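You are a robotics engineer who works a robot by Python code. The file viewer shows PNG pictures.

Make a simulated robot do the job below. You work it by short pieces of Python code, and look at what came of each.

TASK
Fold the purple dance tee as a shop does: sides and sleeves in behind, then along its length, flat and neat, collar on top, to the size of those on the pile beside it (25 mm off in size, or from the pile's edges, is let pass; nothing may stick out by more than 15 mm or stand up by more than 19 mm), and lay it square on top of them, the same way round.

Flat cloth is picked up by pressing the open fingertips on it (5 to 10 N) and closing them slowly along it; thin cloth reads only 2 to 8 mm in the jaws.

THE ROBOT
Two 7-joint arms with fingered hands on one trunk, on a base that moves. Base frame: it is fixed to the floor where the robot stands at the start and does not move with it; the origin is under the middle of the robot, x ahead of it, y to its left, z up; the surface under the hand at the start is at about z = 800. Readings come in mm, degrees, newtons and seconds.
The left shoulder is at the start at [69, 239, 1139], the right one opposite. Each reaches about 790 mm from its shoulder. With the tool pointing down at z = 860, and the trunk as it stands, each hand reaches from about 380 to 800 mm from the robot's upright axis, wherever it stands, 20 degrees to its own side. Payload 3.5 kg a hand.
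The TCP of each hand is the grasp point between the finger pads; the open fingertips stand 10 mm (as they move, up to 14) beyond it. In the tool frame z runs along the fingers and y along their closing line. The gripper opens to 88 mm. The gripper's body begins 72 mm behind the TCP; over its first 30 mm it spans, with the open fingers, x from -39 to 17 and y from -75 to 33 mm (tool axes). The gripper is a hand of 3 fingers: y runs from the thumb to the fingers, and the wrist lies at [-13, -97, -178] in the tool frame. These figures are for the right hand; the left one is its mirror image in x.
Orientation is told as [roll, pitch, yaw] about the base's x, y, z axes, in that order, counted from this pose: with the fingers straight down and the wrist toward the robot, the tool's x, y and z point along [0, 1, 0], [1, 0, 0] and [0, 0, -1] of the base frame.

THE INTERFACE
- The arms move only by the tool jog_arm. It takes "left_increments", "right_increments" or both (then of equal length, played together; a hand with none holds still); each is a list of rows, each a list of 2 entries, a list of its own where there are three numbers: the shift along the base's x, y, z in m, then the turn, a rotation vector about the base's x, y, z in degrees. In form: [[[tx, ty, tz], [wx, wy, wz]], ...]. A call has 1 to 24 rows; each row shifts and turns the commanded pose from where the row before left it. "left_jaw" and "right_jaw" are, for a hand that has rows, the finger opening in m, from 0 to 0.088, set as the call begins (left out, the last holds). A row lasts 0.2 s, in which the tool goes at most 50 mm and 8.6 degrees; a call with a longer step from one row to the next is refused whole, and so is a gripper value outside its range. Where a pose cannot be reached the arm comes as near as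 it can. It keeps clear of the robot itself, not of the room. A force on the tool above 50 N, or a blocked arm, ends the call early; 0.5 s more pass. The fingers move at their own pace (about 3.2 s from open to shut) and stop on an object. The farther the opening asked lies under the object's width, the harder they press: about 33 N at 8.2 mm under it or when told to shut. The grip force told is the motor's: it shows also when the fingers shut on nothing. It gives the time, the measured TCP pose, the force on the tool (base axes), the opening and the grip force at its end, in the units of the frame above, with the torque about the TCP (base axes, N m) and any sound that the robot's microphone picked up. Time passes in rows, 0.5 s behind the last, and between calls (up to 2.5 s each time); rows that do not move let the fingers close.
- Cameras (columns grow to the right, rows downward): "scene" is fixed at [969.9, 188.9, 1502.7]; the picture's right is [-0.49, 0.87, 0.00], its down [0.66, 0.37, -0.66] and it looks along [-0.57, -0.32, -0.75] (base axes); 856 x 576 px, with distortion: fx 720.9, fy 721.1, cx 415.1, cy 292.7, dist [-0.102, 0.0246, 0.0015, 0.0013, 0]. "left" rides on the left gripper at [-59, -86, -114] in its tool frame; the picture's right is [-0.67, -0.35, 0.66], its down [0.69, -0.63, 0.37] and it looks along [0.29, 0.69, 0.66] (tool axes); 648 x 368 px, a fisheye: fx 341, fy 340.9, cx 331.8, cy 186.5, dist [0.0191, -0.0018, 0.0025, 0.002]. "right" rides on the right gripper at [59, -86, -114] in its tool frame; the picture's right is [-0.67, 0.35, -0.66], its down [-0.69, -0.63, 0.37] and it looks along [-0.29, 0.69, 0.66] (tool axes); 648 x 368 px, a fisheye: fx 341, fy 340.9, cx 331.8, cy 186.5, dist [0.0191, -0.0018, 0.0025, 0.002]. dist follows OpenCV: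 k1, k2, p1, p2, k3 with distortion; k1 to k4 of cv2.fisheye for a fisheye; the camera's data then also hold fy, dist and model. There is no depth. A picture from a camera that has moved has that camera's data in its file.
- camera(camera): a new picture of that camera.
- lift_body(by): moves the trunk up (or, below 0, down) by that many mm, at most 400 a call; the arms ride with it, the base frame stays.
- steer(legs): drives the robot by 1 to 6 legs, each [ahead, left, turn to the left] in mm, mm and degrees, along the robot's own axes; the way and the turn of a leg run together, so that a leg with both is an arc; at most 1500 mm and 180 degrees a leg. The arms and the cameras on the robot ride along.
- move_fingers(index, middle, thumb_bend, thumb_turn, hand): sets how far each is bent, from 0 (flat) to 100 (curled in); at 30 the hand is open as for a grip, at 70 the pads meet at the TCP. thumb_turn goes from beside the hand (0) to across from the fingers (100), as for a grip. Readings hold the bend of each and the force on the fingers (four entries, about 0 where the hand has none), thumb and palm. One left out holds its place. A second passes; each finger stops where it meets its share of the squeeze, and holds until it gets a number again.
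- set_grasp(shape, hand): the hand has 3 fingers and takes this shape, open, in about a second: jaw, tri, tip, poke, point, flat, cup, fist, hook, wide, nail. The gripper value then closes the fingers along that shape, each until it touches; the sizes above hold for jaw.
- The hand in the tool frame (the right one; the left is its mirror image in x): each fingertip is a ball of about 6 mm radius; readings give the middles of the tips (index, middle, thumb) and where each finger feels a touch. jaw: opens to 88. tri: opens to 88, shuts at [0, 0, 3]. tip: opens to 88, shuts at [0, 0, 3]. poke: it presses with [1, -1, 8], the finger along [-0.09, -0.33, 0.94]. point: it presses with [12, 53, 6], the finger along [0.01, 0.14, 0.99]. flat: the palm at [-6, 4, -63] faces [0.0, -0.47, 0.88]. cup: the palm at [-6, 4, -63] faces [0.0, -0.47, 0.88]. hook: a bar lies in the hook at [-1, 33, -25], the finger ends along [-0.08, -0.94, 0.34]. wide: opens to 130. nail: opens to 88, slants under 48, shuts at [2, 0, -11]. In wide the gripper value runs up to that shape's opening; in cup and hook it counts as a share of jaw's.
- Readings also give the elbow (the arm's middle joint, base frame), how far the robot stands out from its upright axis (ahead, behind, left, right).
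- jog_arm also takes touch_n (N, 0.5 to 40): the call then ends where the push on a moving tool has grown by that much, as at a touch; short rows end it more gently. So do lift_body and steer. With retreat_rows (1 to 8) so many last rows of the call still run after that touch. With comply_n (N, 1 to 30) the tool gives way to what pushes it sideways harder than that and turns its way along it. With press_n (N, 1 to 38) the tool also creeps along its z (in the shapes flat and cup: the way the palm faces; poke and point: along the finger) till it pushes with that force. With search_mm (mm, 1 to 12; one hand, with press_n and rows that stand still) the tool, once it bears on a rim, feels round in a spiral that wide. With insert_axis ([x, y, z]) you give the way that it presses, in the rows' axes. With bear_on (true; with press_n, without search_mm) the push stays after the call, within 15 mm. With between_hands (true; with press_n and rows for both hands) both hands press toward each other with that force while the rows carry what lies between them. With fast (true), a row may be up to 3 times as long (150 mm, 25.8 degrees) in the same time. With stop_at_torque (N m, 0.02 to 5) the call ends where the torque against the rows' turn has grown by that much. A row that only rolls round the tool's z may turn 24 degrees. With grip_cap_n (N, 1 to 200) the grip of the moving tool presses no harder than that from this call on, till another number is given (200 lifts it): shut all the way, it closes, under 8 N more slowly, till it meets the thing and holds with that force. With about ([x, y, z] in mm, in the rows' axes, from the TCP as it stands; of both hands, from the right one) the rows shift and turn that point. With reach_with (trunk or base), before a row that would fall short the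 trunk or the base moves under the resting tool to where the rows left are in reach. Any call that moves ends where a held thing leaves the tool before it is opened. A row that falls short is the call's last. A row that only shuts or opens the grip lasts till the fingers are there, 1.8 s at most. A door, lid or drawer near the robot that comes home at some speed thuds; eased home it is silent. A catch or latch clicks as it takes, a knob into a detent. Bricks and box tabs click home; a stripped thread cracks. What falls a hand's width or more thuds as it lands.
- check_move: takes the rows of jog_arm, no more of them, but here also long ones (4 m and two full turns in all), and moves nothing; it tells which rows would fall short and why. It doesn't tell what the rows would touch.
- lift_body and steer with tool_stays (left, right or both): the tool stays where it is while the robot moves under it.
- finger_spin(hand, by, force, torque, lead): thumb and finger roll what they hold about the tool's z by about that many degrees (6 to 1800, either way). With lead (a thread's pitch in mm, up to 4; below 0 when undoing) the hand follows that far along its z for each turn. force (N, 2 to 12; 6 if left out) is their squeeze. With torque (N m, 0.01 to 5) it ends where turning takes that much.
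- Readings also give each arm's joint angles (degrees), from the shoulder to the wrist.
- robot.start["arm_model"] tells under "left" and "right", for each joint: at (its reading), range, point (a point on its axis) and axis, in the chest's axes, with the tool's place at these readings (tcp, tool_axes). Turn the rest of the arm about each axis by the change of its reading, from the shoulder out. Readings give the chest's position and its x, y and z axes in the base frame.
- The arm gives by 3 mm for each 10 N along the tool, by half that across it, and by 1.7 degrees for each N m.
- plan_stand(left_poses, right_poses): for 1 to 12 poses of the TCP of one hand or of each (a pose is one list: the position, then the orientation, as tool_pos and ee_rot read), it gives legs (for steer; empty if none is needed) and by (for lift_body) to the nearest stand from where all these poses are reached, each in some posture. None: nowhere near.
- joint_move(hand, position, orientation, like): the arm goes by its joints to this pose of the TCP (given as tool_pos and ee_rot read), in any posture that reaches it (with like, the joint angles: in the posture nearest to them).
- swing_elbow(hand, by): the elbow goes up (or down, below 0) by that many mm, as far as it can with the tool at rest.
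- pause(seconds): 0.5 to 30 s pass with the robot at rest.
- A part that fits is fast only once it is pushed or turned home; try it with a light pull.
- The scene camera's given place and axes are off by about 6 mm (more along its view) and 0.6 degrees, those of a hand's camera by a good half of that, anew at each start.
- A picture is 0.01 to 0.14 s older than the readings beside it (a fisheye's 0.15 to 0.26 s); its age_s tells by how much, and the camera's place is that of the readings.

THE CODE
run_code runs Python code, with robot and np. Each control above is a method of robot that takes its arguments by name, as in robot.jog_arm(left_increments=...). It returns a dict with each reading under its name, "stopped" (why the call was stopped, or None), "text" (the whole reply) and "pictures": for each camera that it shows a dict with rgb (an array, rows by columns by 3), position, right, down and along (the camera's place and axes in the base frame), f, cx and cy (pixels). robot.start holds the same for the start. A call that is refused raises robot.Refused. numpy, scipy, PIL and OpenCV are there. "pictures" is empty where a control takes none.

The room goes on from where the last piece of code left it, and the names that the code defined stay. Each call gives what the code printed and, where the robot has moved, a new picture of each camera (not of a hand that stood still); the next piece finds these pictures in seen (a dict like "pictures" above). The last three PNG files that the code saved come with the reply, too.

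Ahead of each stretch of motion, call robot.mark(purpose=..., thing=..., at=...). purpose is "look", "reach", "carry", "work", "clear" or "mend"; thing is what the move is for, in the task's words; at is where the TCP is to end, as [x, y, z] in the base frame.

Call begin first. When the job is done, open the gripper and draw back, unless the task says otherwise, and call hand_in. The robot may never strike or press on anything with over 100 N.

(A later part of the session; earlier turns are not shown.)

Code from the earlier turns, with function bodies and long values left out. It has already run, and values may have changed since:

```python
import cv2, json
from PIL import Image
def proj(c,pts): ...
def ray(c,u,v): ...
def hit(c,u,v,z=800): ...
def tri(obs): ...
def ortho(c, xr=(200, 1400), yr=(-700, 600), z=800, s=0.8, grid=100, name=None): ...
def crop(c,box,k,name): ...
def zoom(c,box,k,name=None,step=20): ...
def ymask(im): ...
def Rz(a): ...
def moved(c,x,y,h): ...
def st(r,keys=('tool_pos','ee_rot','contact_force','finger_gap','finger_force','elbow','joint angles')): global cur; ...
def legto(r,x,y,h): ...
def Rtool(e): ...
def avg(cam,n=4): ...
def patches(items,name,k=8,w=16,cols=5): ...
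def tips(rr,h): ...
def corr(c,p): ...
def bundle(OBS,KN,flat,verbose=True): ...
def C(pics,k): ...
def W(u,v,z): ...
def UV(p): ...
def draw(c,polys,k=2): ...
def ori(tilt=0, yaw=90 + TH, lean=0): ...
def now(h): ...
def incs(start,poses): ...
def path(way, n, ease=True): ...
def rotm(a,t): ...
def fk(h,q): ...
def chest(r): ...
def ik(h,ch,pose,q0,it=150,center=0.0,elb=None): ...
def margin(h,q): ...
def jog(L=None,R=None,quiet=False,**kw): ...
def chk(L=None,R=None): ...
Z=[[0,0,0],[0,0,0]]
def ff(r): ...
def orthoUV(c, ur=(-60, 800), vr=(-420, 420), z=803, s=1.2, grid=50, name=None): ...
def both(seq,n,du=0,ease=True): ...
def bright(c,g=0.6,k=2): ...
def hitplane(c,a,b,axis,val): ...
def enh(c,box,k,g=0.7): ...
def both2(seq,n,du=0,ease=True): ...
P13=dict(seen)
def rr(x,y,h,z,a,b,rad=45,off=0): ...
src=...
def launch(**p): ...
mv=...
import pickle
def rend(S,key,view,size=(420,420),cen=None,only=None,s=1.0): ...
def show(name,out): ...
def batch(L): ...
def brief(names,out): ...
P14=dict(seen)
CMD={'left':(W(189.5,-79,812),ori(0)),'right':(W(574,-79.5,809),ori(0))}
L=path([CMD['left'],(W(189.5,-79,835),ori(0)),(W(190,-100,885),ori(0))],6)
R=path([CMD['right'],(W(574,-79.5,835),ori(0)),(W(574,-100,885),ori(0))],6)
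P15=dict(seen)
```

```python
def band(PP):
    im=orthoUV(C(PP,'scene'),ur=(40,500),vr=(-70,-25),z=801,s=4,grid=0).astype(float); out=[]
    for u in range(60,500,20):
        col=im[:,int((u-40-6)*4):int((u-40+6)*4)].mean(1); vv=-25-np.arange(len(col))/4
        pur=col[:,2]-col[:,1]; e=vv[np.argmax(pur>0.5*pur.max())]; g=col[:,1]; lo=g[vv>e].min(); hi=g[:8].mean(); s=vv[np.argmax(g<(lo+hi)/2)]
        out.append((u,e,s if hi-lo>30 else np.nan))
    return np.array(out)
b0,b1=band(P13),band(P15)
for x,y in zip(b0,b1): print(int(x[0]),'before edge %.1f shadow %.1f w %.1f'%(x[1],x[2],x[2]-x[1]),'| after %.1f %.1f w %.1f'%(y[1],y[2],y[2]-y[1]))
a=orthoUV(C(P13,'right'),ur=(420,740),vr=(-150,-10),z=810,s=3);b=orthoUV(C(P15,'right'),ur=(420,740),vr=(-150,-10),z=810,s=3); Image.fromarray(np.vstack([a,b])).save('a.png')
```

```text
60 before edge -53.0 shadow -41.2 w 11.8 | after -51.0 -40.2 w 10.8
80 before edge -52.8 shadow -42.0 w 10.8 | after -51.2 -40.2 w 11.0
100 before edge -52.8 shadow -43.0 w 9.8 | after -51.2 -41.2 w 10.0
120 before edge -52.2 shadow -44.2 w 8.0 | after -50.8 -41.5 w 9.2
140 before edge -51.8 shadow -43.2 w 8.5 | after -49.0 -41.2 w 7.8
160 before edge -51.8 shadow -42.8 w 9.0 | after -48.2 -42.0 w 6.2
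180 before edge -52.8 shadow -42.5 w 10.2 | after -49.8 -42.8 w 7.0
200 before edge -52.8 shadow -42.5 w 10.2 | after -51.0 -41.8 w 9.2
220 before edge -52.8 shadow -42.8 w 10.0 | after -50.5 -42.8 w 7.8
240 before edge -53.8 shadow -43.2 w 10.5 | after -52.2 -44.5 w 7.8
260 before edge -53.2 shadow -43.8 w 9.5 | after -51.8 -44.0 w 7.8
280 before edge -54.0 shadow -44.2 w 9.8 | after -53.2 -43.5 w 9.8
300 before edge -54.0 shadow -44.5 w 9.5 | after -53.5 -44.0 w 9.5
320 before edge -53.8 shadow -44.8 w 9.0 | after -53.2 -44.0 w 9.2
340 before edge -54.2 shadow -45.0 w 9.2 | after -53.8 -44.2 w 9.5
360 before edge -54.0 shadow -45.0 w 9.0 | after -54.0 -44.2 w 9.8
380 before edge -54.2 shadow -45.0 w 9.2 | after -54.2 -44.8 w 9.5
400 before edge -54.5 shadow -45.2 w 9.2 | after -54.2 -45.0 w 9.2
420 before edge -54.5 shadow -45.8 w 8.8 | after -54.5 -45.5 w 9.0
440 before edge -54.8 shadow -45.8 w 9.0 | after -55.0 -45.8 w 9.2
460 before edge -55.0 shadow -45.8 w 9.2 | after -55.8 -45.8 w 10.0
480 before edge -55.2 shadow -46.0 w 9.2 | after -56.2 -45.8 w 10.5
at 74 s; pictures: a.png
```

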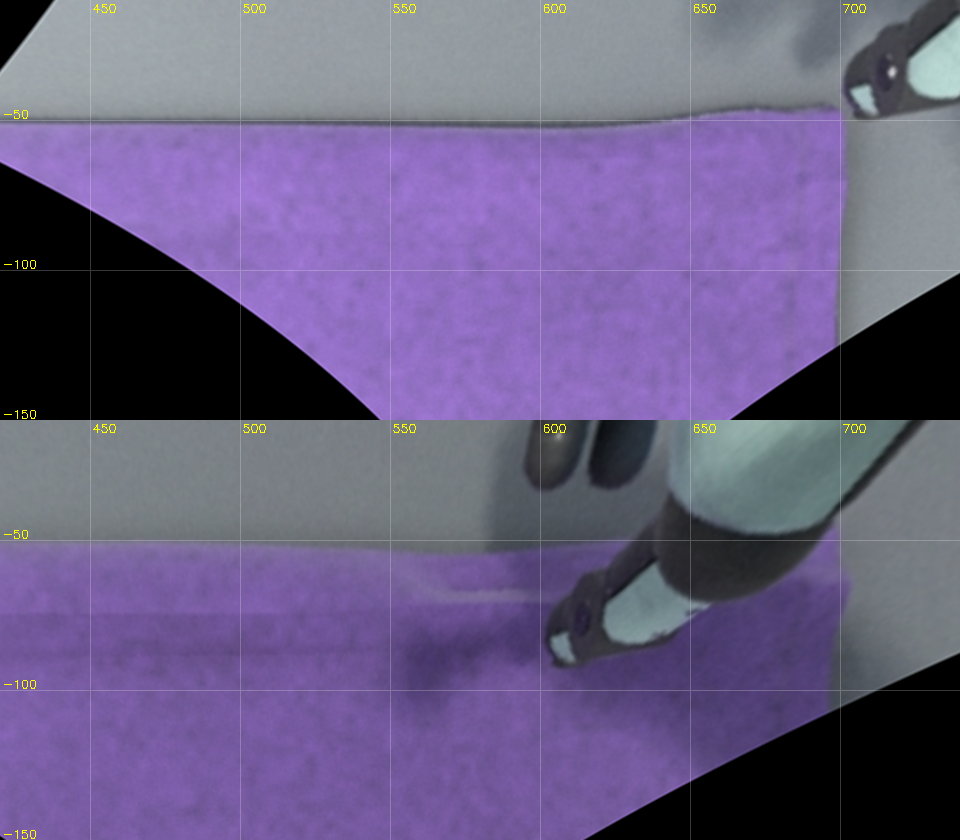

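```python
src2=src.replace("(abs(c.x[:,1]-vp)<8))[0]","(abs(c.x[:,1]-vp)<p.get('pw',8)))[0]")
src2=src2.replace("off=np.zeros(3)","off=np.zeros(5); side=np.sign(x2[:,1]); cen=np.stack([np.full(len(x2),um),side*(133-p['inset']),np.zeros(len(x2))],1)\n    def put(o):\n        d=x2-cen; t=-side*np.radians(o[4]); y=d[:,1]*np.cos(t)-d[:,2]*np.sin(t); z=d[:,1]*np.sin(t)+d[:,2]*np.cos(t)\n        return cen+np.stack([d[:,0],y-side*o[3],z],1)+o[:3]")
src2=src2.replace("np.array(way,float)]); d=np.r_[0,np.cumsum(np.linalg.norm(np.diff(Wp,axis=0),axis=1)+1e-3)]","np.array([list(w)+[0]*(5-len(w)) for w in way],float)]); d=np.r_[0,np.cumsum(np.linalg.norm(np.diff(Wp,axis=0),axis=1)+1e-3)]")
src2=src2.replace("return x2+tab[i]*(1-w)+tab[i+1]*w","return put(tab[i]*(1-w)+tab[i+1]*w)").replace("lambda t:x2+off,","lambda t:put(off),")
src2=src2.replace("c=Cloth(c=p.get('c',15))","c=Cloth(c=p.get('c',15),mu_c=p.get('mu_c',0.6))").replace("if name=='lay': c.mu_t=0.8","if name=='lay': c.mu_t=p.get('mu_p',0.8)")
open('mycloth.py','w').write(src2)
mvd=[('mid',1.0,[(-100,0,180)]),('hang',1.0,[(-180,0,345)]),('lay',1.6,[(-160,0,310),(-60,0,265),(80,0,170)]),('down',1.0,[(190,0,60),(230,0,20)])]
batch([dict(name='i85',inset=85,c=21,moves=mv),dict(name='i92',inset=92,c=21,moves=mv),dict(name='w75',inset=75,c=21,pw=13,moves=mv),dict(name='d75',inset=75,c=21,moves=mvd)])
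brief(['i85','i92','w75','d75'],'a.png')
```

```text
i85 strip h 17.5 end [353. 269.  60.] [ 201. -133.   -0.] [555. 136.  60.] hem v -94.0 98.0 hem u 221.0 sh v -123.0 119.0
i92 strip h 17.5 end [347. 270.  55.] [ 205. -127.   -0.] [553. 143.  55.] hem v -113.0 91.0 hem u 213.0 sh v -110.0 135.0
w75 strip h 17.5 end [358. 306.  41.] [ 211. -163.   -0.] [568. 143.  41.] hem v -163.0 142.0 hem u 229.0 sh v -129.0 128.0
d75 strip h 17.5 end [350. 317.  34.] [ 288. -154.   -0.] [638. 163.  34.] hem v -154.0 163.0 hem u 295.0 sh v -125.0 132.0
at 74 s; pictures: a.png
```

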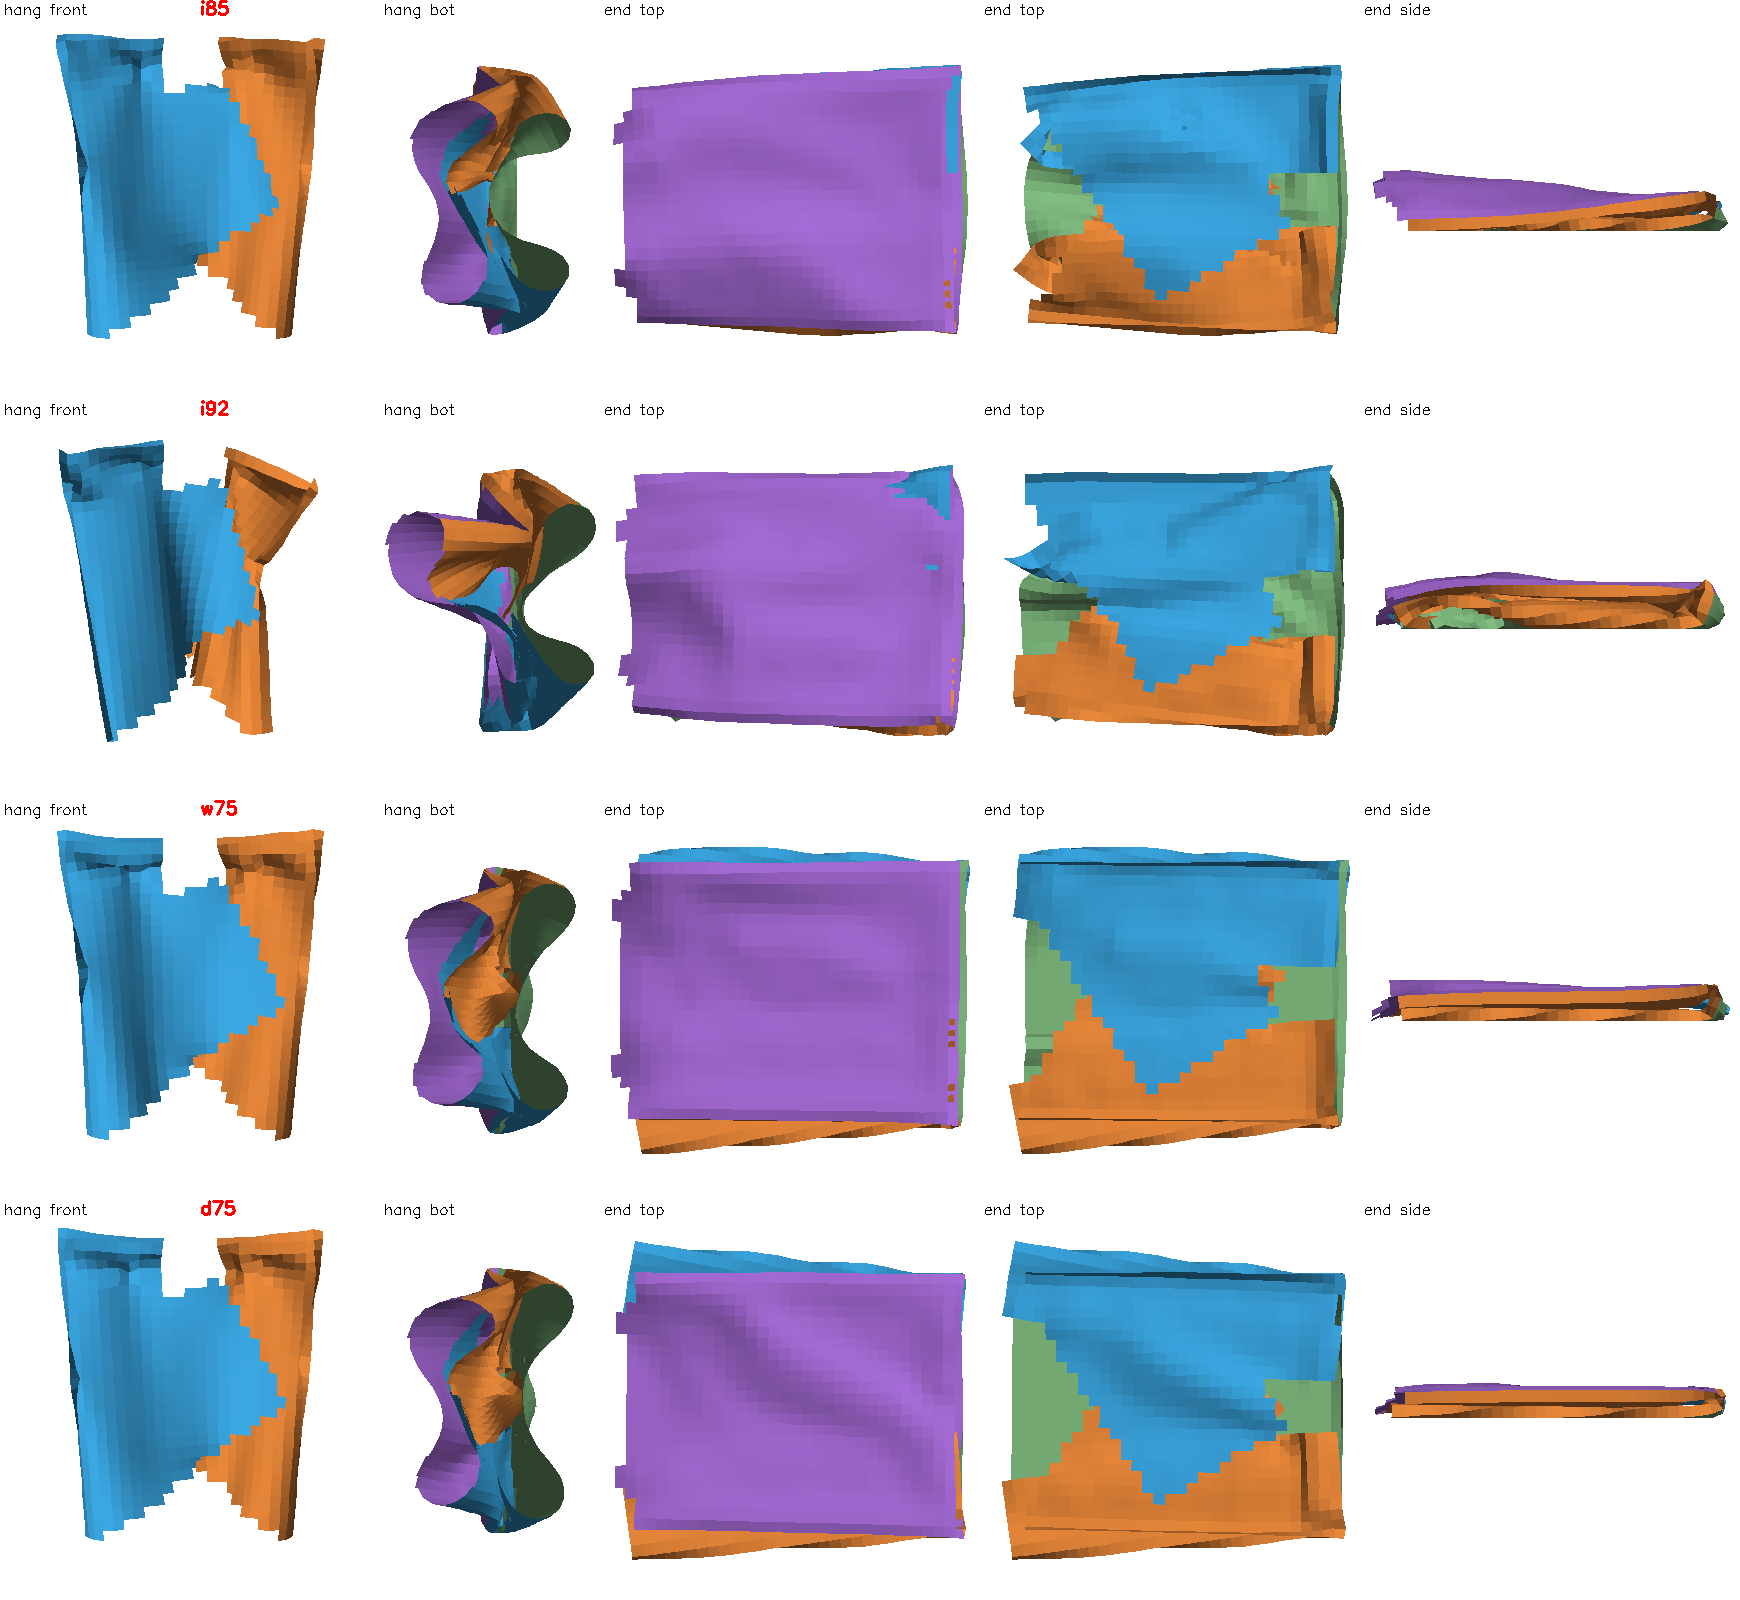

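```python
robot.mark(purpose='work',thing='purple dance tee: smooth the far side fold flat',at=W(40,-55,816).tolist())
L=path([CMD['left'],(W(262,-60,858),ori(0)),(W(276,-55,832),ori(0))],6)+path([(W(276,-55,832),ori(0)),(W(268,-55,818),ori(0))],3)+path([(W(268,-55,818),ori(0)),(W(190,-54,817.5),ori(0))],6,False)
R=path([CMD['right'],(W(480,-62,858),ori(0)),(W(466,-57,832),ori(0))],6)+path([(W(466,-57,832),ori(0)),(W(474,-57,818),ori(0))],3)+path([(W(474,-57,818),ori(0)),(W(552,-58,817.5),ori(0))],6,False)
if 'every row' in chk(L,R): r=jog(L,R,left_jaw=0,right_jaw=0); ff(r)
```

```text
every row is in reach
left fingertips at the last pose, as now bent (base frame): [[510.0, -28.0, 814.0], [496.0, -28.0, 814.0], [503.0, -65.0, 814.0]]
right fingertips at the last pose, as now bent (base frame): [[861.0, -47.0, 813.0], [875.0, -47.0, 813.0], [865.0, -83.0, 813.0]]
t 77.2 stopped None base [650.4, -700.0, 88.0] chest [654.2, -680.6, 1141.8]
  left {'tool_pos': [503.3, -46.3, 816.4], 'ee_rot': [0.0, -0.1, 87.8], 'contact_force': [0.8, -1.0, 0.7], 'finger_gap': 0.0, 'finger_force': 33.4, 'elbow': [344.0, -391.0, 954.0], 'joint angles': [50.7, 26.2, -26.5, 75.7, 45.8, -84.0, 57.2]}
  right {'tool_pos': [865.4, -64.4, 816.2], 'ee_rot': [0.0, -0.1, 87.5], 'contact_force': [-0.2, -1.1, -0.7], 'finger_gap': 0.0, 'finger_force': 33.3, 'elbow': [1038.0, -398.0, 1021.0], 'joint angles': [61.3, 41.6, -53.6, 77.6, 57.8, -72.1, 70.6]}
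    left uvz [189.4, -55.5, 816.4] cmd [190.0, -54.0, 817.5]
    right uvz [551.9, -57.8, 816.2] cmd [552.0, -58.0, 817.5]
    left finger forces [0.0, 0.1, 0.0, 0.0, 0.0, 0.1] tips [[-4.9, -3.3, -0.5], [9.9, 0.2, 1.7], [2.0, 12.1, -3.1]] uvz [189.4, -55.5, 816.4]
    right finger forces [0.0, 0.1, 0.0, 0.0, 0.0, 0.0] tips [[4.9, -0.6, 1.5], [-10.2, 0.3, 1.9], [-1.0, 2.8, 0.9]] uvz [551.9, -57.8, 816.2]
at 77 s; pictures: scene, right, left
```

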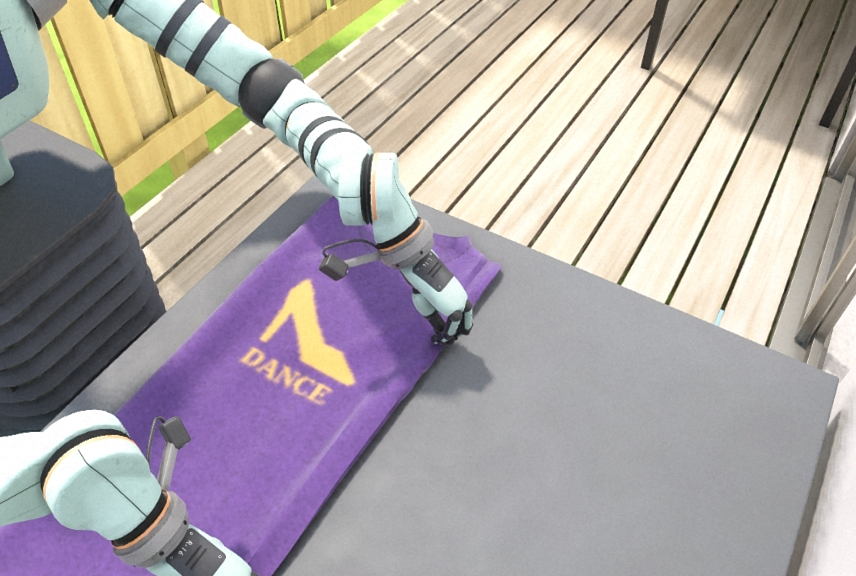

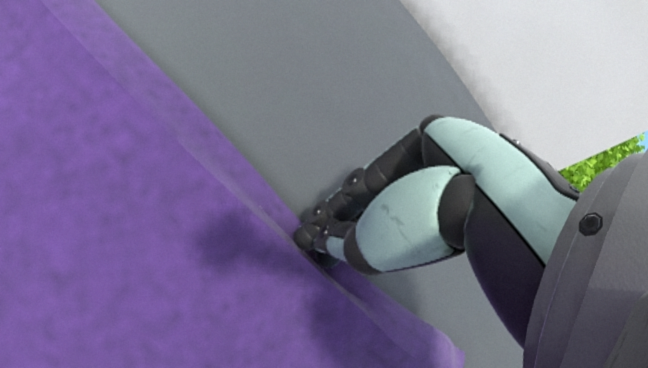

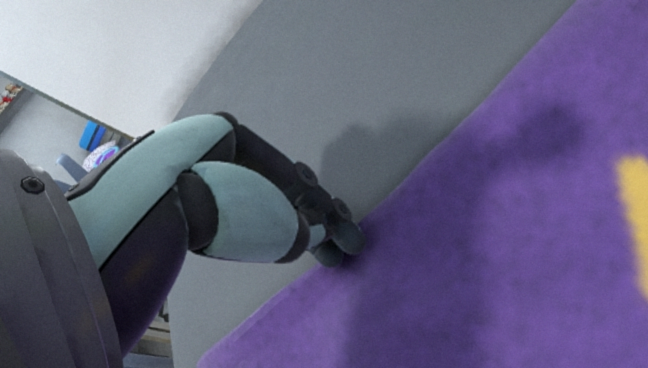

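```python
P16=dict(seen); P16['scene']=avg('scene',3)
Image.fromarray(np.vstack([orthoUV(C(PP,'scene'),ur=(0,620),vr=(-340,-10),z=808,s=1.8) for PP in (P15,P16)])).save('a.png')
b2=band(P16)
print(np.round(np.c_[b0[:,0],b0[:,1],b0[:,2]-b0[:,1],b2[:,1],b2[:,2]-b2[:,1]],1))
```

```text
Traceback (most recent call last):
  File "code58", line 4, in <module>
    b2=band(P16)
  File "code55", line 6, in band
    pur=col[:,2]-col[:,1]; e=vv[np.argmax(pur>0.5*pur.max())]; g=col[:,1]; lo=g[vv>e].min(); hi=g[:8].mean(); s=vv[np.argmax(g<(lo+hi)/2)]
                                                                              ~~~~~~~~~~~^^
ValueError: zero-size array to reduction operation minimum which has no identity
at 79 s; pictures: a.png
```

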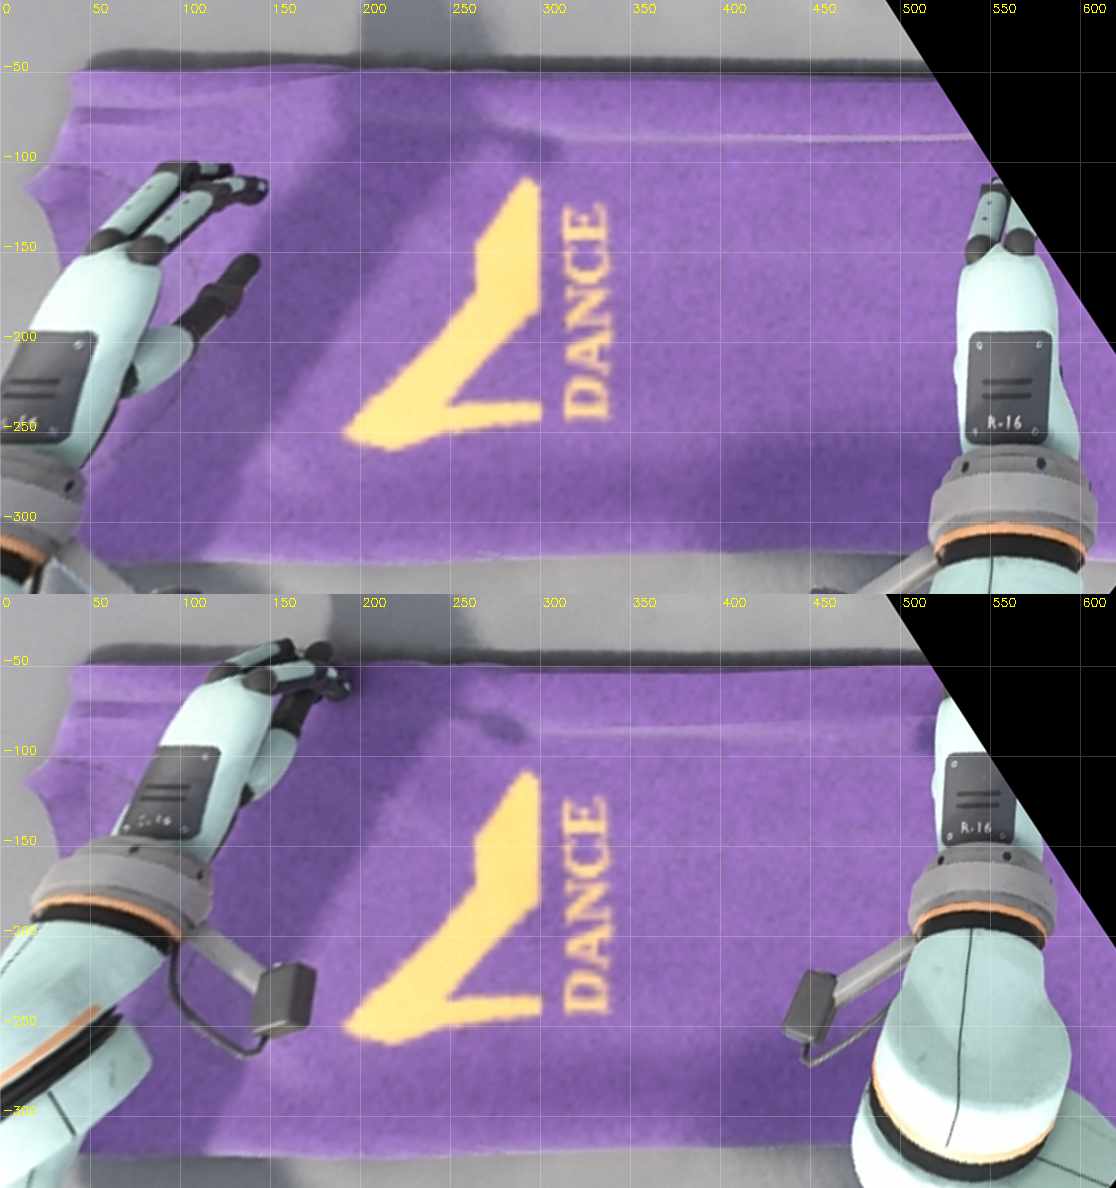

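```python
def seg(h,pts,n,ease=False): return path([CMD[h]]+[(W(u,v,z),ori(0)) for u,v,z in pts],n,ease)
L=seg('left',[(175,-55,814.5),(45,-56,814.5)],12); R=seg('right',[(567,-60,814.5),(695,-58,814.5)],12)
L+=path([L[-1],(W(32,-58,825),ori(0)),(W(45,-95,868),ori(0))],5); R+=path([R[-1],(W(708,-60,825),ori(0)),(W(695,-97,868),ori(0))],5)
if 'every row' in chk(L,R): r=jog(L,R); ff(r)
```

```text
every row is in reach
left fingertips at the last pose, as now bent (base frame): [[361.0, -86.0, 868.0], [348.0, -85.0, 869.0], [356.0, -63.0, 873.0]]
right fingertips at the last pose, as now bent (base frame): [[1002.0, -110.0, 865.0], [1017.0, -110.0, 865.0], [1008.0, -107.0, 867.0]]
t 85.4 stopped None base [650.4, -700.0, 87.9] chest [654.2, -680.4, 1141.2]
  left {'tool_pos': [356.8, -80.9, 866.5], 'ee_rot': [0.1, -0.1, 87.8], 'contact_force': [1.2, 0.5, 0.5], 'finger_gap': 0.0, 'finger_force': 2.8, 'elbow': [236.0, -439.0, 978.0], 'joint angles': [41.0, 46.6, -16.9, 89.9, 64.0, -86.9, 49.9]}
  right {'tool_pos': [1006.3, -109.7, 866.9], 'ee_rot': [0.0, -0.1, 87.5], 'contact_force': [-0.8, -1.0, 0.2], 'finger_gap': 0.0, 'finger_force': 2.8, 'elbow': [1136.0, -468.0, 1071.0], 'joint angles': [54.2, 65.9, -48.2, 90.9, 71.3, -65.9, 59.2]}
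    left uvz [44.5, -96.4, 866.5] cmd [45.0, -95.0, 868.0]
    right uvz [694.7, -96.9, 866.9] cmd [695.0, -97.0, 868.0]
    left finger forces [0.0, 0.1, 0.0, 0.0, 0.0, 0.1] tips [[-5.8, -0.2, 0.6], [9.4, -2.9, -0.9], [-0.1, 14.1, -4.8]] uvz [44.5, -96.4, 866.5]
    right finger forces [0.1, 0.0, 0.0, 0.0, 0.0, 0.0] tips [[7.6, 1.3, 3.0], [-9.7, 0.4, 3.2], [-1.2, 1.3, -0.1]] uvz [694.7, -96.9, 866.9]
at 85 s; pictures: scene, right, left
```

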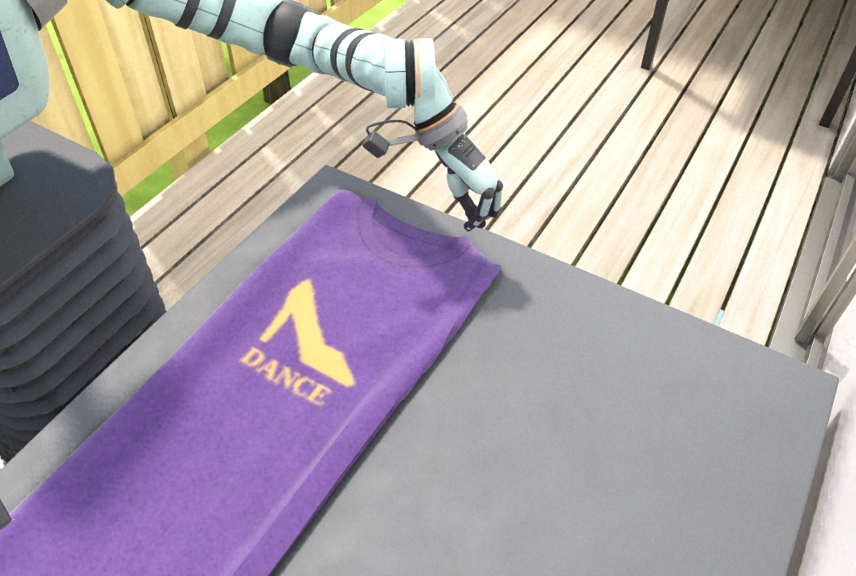

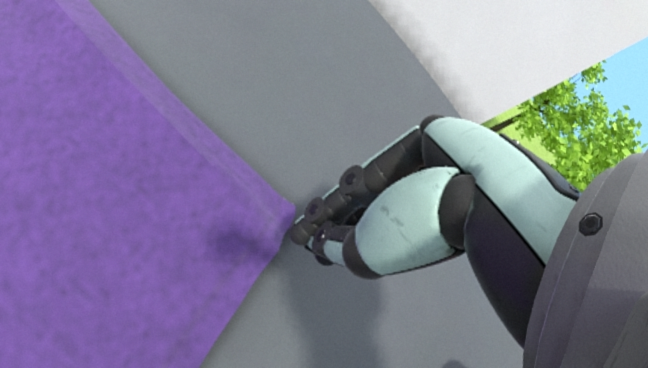

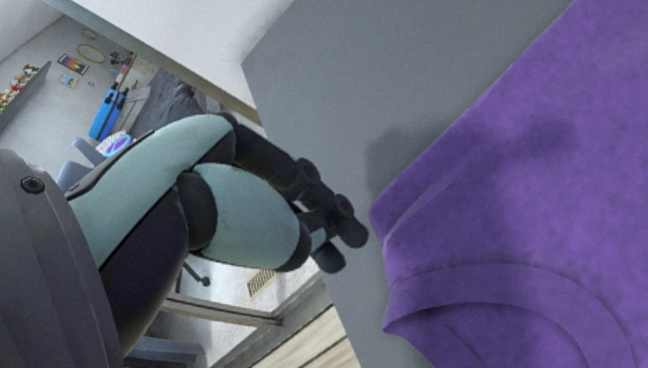

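```python
P17=dict(seen); P17['scene']=avg('scene',3)
Image.fromarray(np.vstack([orthoUV(C(PP,'scene'),ur=(0,620),vr=(-340,-10),z=808,s=1.8) for PP in (P13,P17)])).save('a.png')
try:
    b2=band(P17); print(np.round(np.c_[b0[:,0],b0[:,1],b0[:,2]-b0[:,1],b2[:,1],b2[:,2]-b2[:,1]],1))
except Exception as e: print(e)
Image.fromarray(np.vstack([bright(P17[k],0.8) for k in ('left','right')])).save('b.png')
```

```text
[[ 60.  -53.   11.8 -49.5   8.2]
 [ 80.  -52.8  10.8 -49.5   9.2]
 [100.  -52.8   9.8 -50.    9.2]
 [120.  -52.2   8.  -49.5   9.2]
 [140.  -51.8   8.5 -48.5   8. ]
 [160.  -51.8   9.  -48.8   7.8]
 [180.  -52.8  10.2 -50.5   9. ]
 [200.  -52.8  10.2 -49.8   8.5]
 [220.  -52.8  10.  -50.    8. ]
 [240.  -53.8  10.5 -52.    9.5]
 [260.  -53.2   9.5 -51.2   8.2]
 [280.  -54.    9.8 -53.    9. ]
 [300.  -54.    9.5 -54.5  10.2]
 [320.  -53.8   9.  -54.    9.5]
 [340.  -54.2   9.2 -55.   10.2]
 [360.  -54.    9.  -54.8   9.8]
 [380.  -54.2   9.2 -55.    9.5]
 [400.  -54.5   9.2 -55.    9.5]
 [420.  -54.5   8.8 -55.    9.5]
 [440.  -54.8   9.  -55.    9.5]
 [460.  -55.    9.2 -54.8   9.5]
 [480.  -55.2   9.2 -54.8   9.5]]
at 85 s; pictures: a.png, b.png
```

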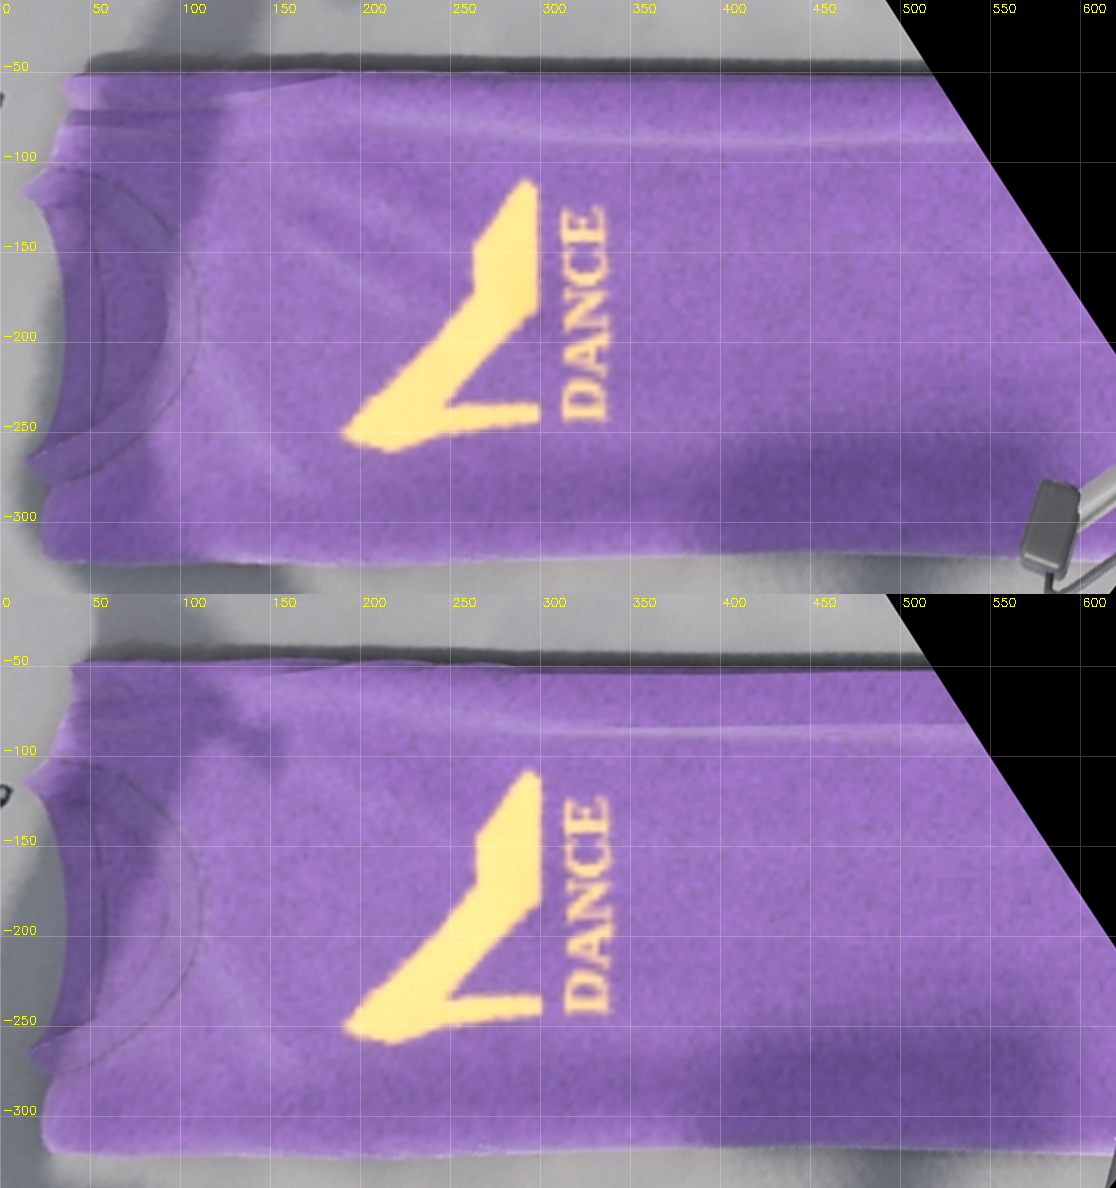

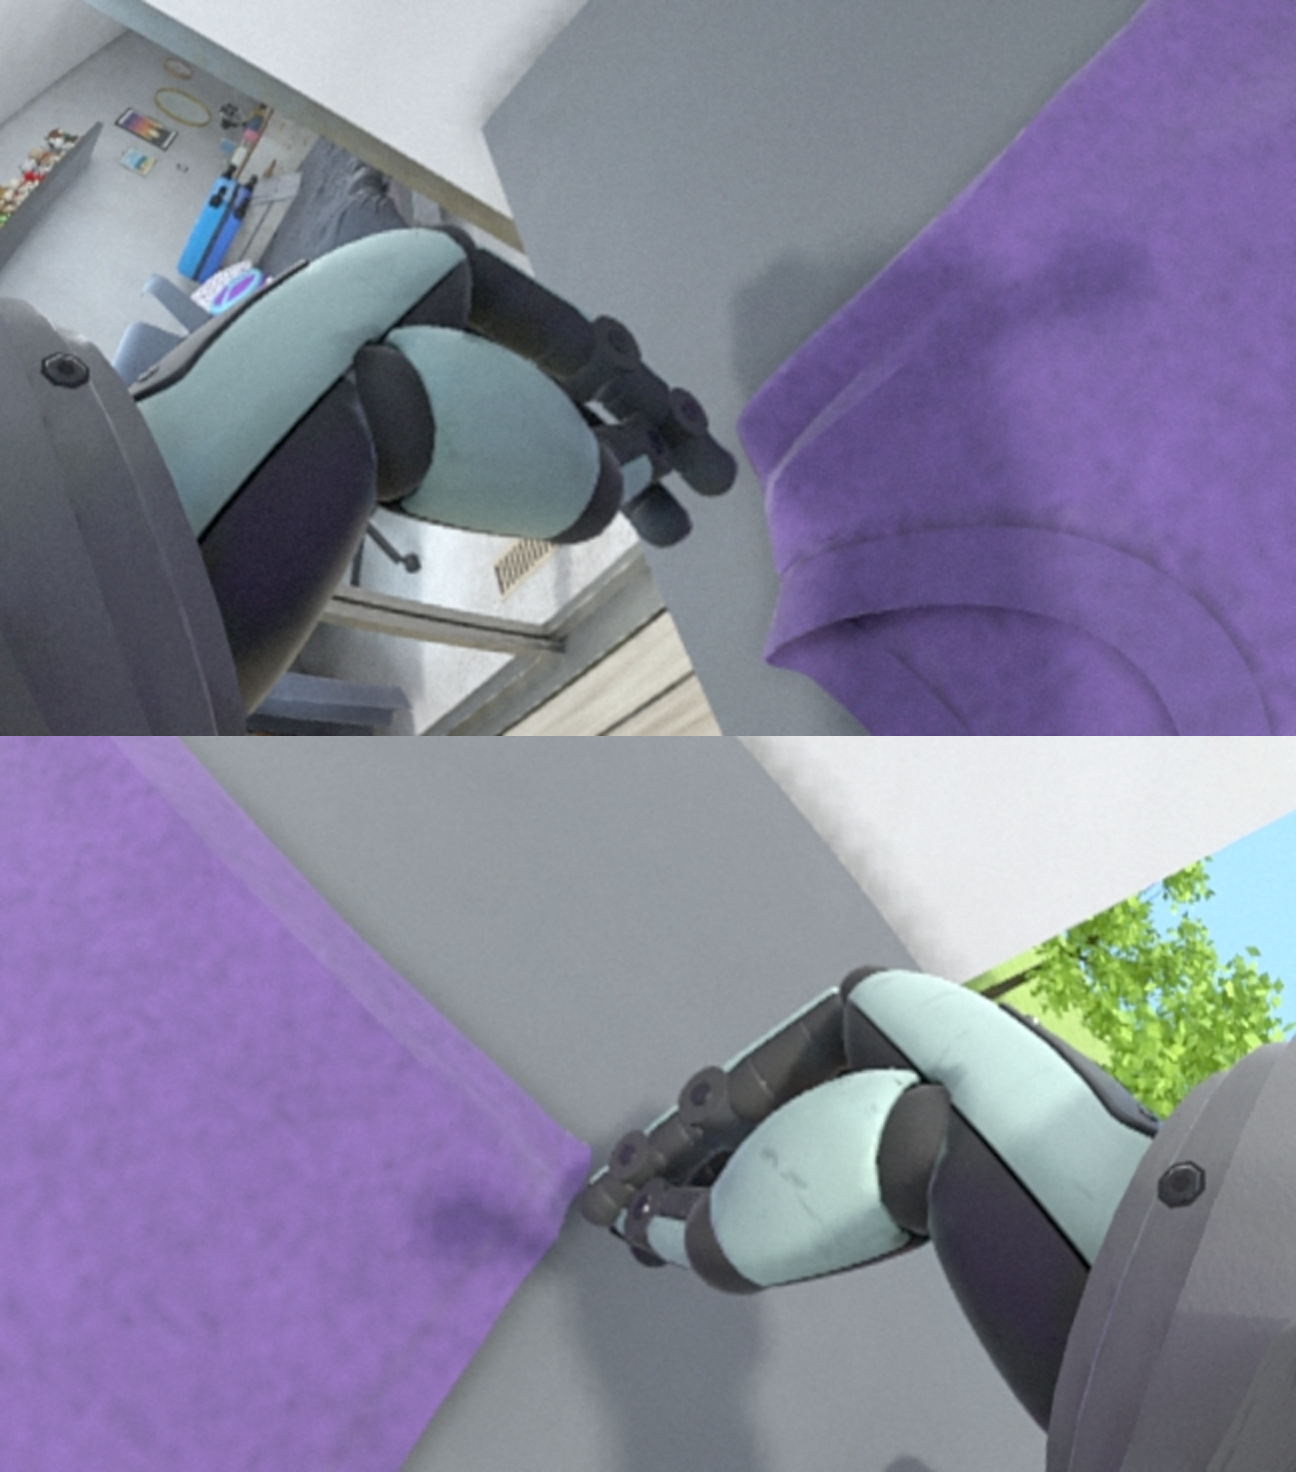

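```python
def mvA(H,run=260): return [('mid',1.3,[(0.85*H,0,H-15),(H+20,0,H)]),('hang',1.4,[(H+20+run,0,H)]),('lay',0.9,[(H+20+run+0.55*H,0,0.5*H)]),('down',0.9,[(H+20+run+1.1*H,0,20)])]
batch([dict(name=f'a{H}',inset=65,c=21,moves=mvA(H)) for H in (210,240,270,300)])
def brief2(names,out):
    rows=[]
    for name in names:
        S=pickle.load(open(name+'.pkl','rb')); sz=(380,350)
        rows.append(np.hstack([rend(S,'mid','side',(330,350),s=0.75),rend(S,'hang','side',(300,350),s=0.75),rend(S,'end','top',sz),rend(S,'end','top',sz,only=lambda m:(abs(m[:,1])>135)|(m[:,0]>358)),rend(S,'end','side',sz)]))
        cv2.putText(rows[-1],name,(200,14),0,0.6,(255,0,0),2)
        x=S['end']; M=S['M']; hem=M[:,0]>650; sh=M[:,0]<90
        print(name,'end',np.ptp(x,axis=0).round(),'hem v',x[hem,1].min().round(),x[hem,1].max().round(),'hem u',(x[hem,0].min()-x[sh,0].min()).round(),'sh v',x[sh,1].min().round(),x[sh,1].max().round())
    Image.fromarray(np.vstack(rows)).save(out)
brief2(['a210','a240','a270','a300'],'a.png')
```

```text
a210 end [342. 271.  44.] hem v -127.0 119.0 hem u 22.0 sh v -133.0 134.0
a240 end [348. 275.  53.] hem v -133.0 127.0 hem u 16.0 sh v -131.0 130.0
a270 end [349. 285.  46.] hem v -145.0 126.0 hem u 4.0 sh v -140.0 133.0
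a300 end [350. 290.  36.] hem v -146.0 141.0 hem u 11.0 sh v -129.0 140.0
at 85 s; pictures: a.png
```

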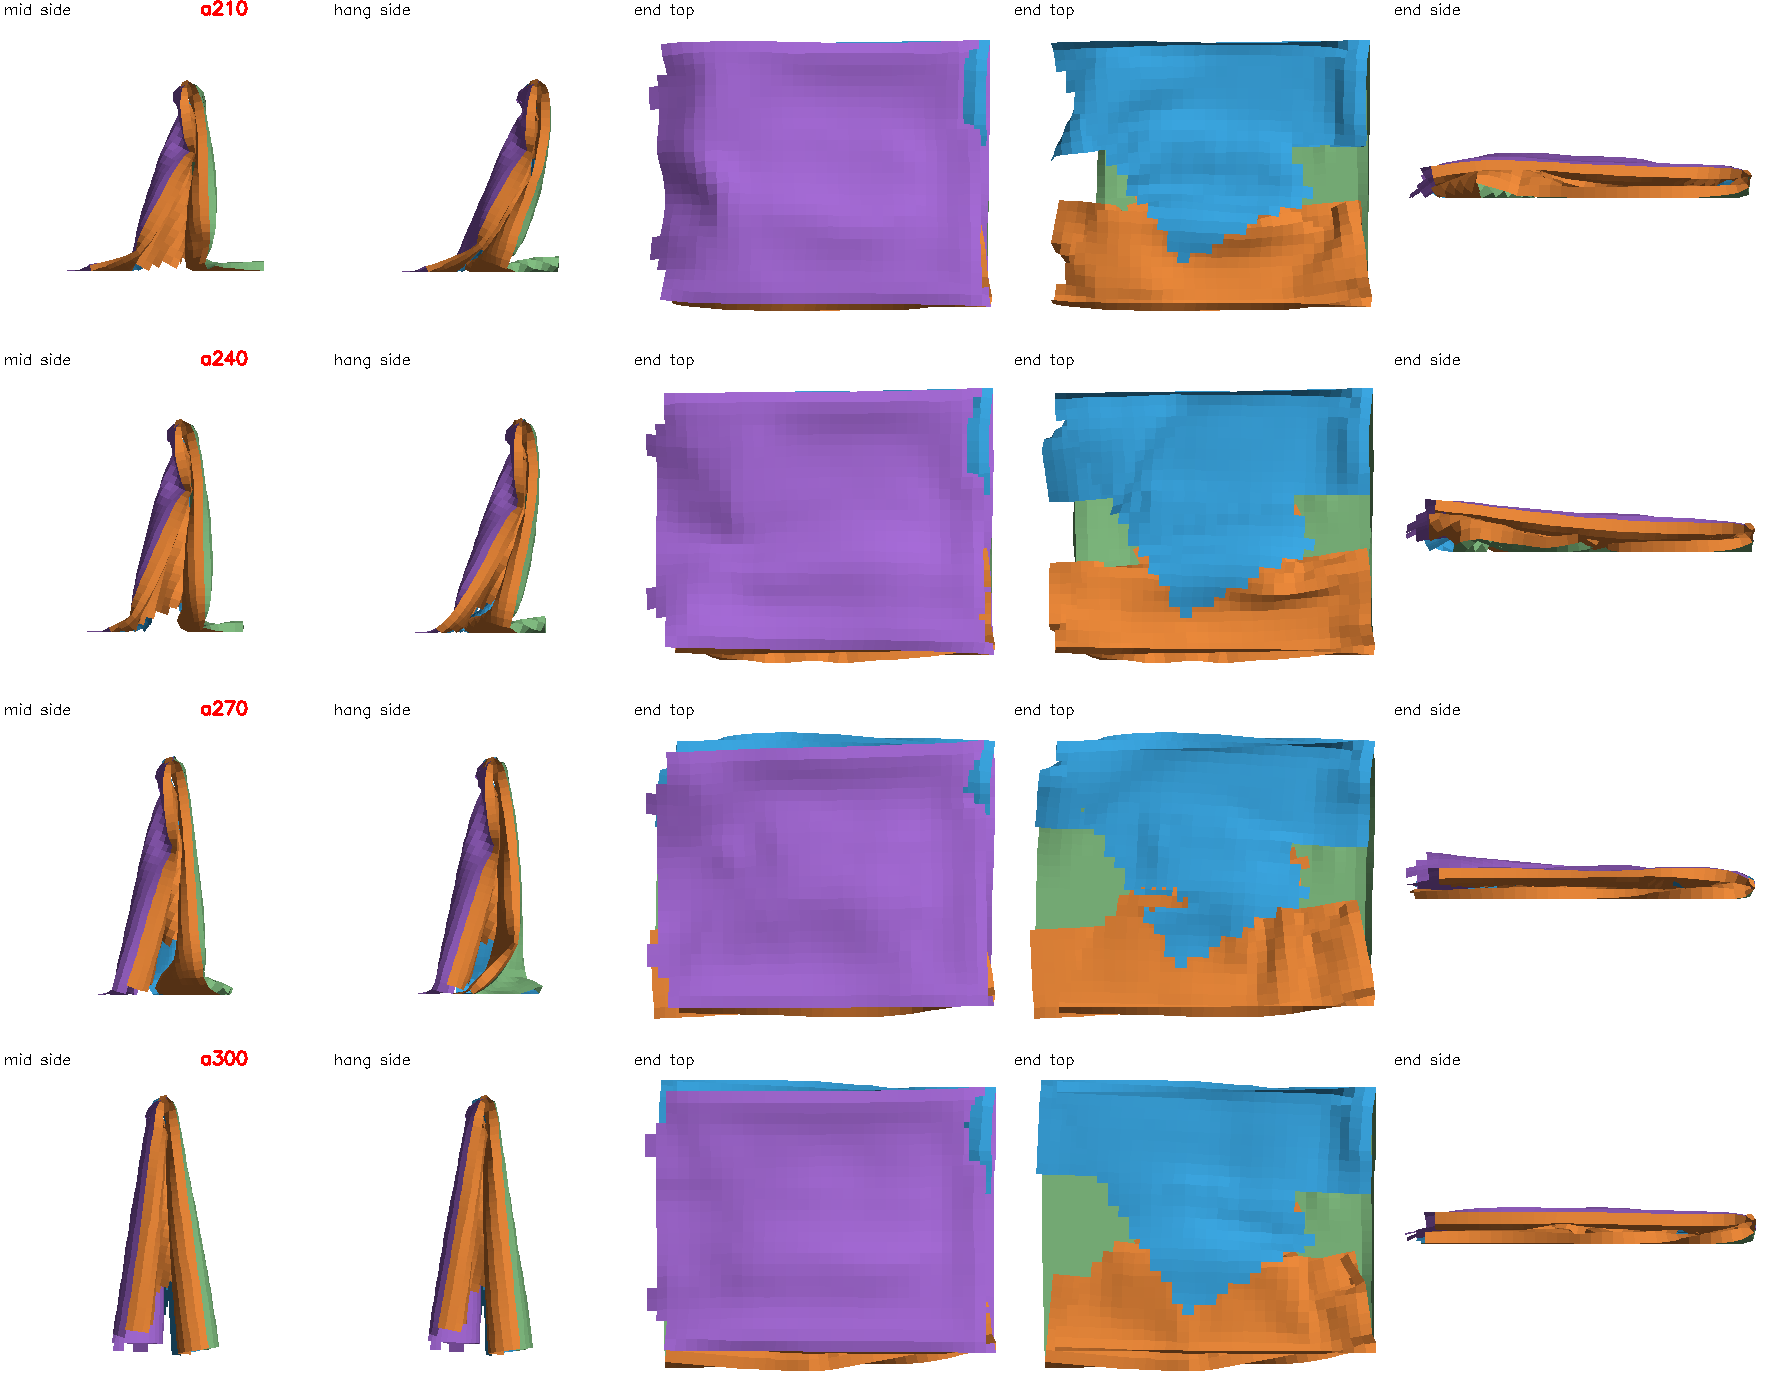

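```python
def mvB(k=1.0,H=345): 
    d=k*300
    return [('mid',1.8,[(0.5*d,0,150),(d,0,300),(d+40,0,H)]),('hang',1.0,[(d+140,0,H)]),('lay',1.2,[(d+160,0,305),(d+230,0,250),(d+340,0,150)]),('down',0.9,[(d+450,0,50),(d+490,0,20)])]
batch([dict(name=f'b{i}',inset=i,c=21,pw=10,moves=mvB()) for i in (52,62,72,79)])
brief(['b52','b62','b72','b79'],'a.png')
```

```text
b52 strip h 17.5 end [350. 305.  41.] [ 851. -155.   -0.] [1201.  151.   41.] hem v -139.0 147.0 hem u 857.0 sh v -155.0 151.0
b62 strip h 17.5 end [350. 297.  51.] [ 846. -147.   -0.] [1196.  150.   51.] hem v -147.0 148.0 hem u 859.0 sh v -141.0 150.0
b72 strip h 17.5 end [357. 291.  34.] [ 843. -150.   -0.] [1200.  142.   34.] hem v -150.0 142.0 hem u 856.0 sh v -141.0 120.0
b79 strip h 17.5 end [347. 293.  51.] [ 853. -147.   -0.] [1200.  145.   51.] hem v -127.0 145.0 hem u 857.0 sh v -147.0 137.0
at 85 s; pictures: a.png
```

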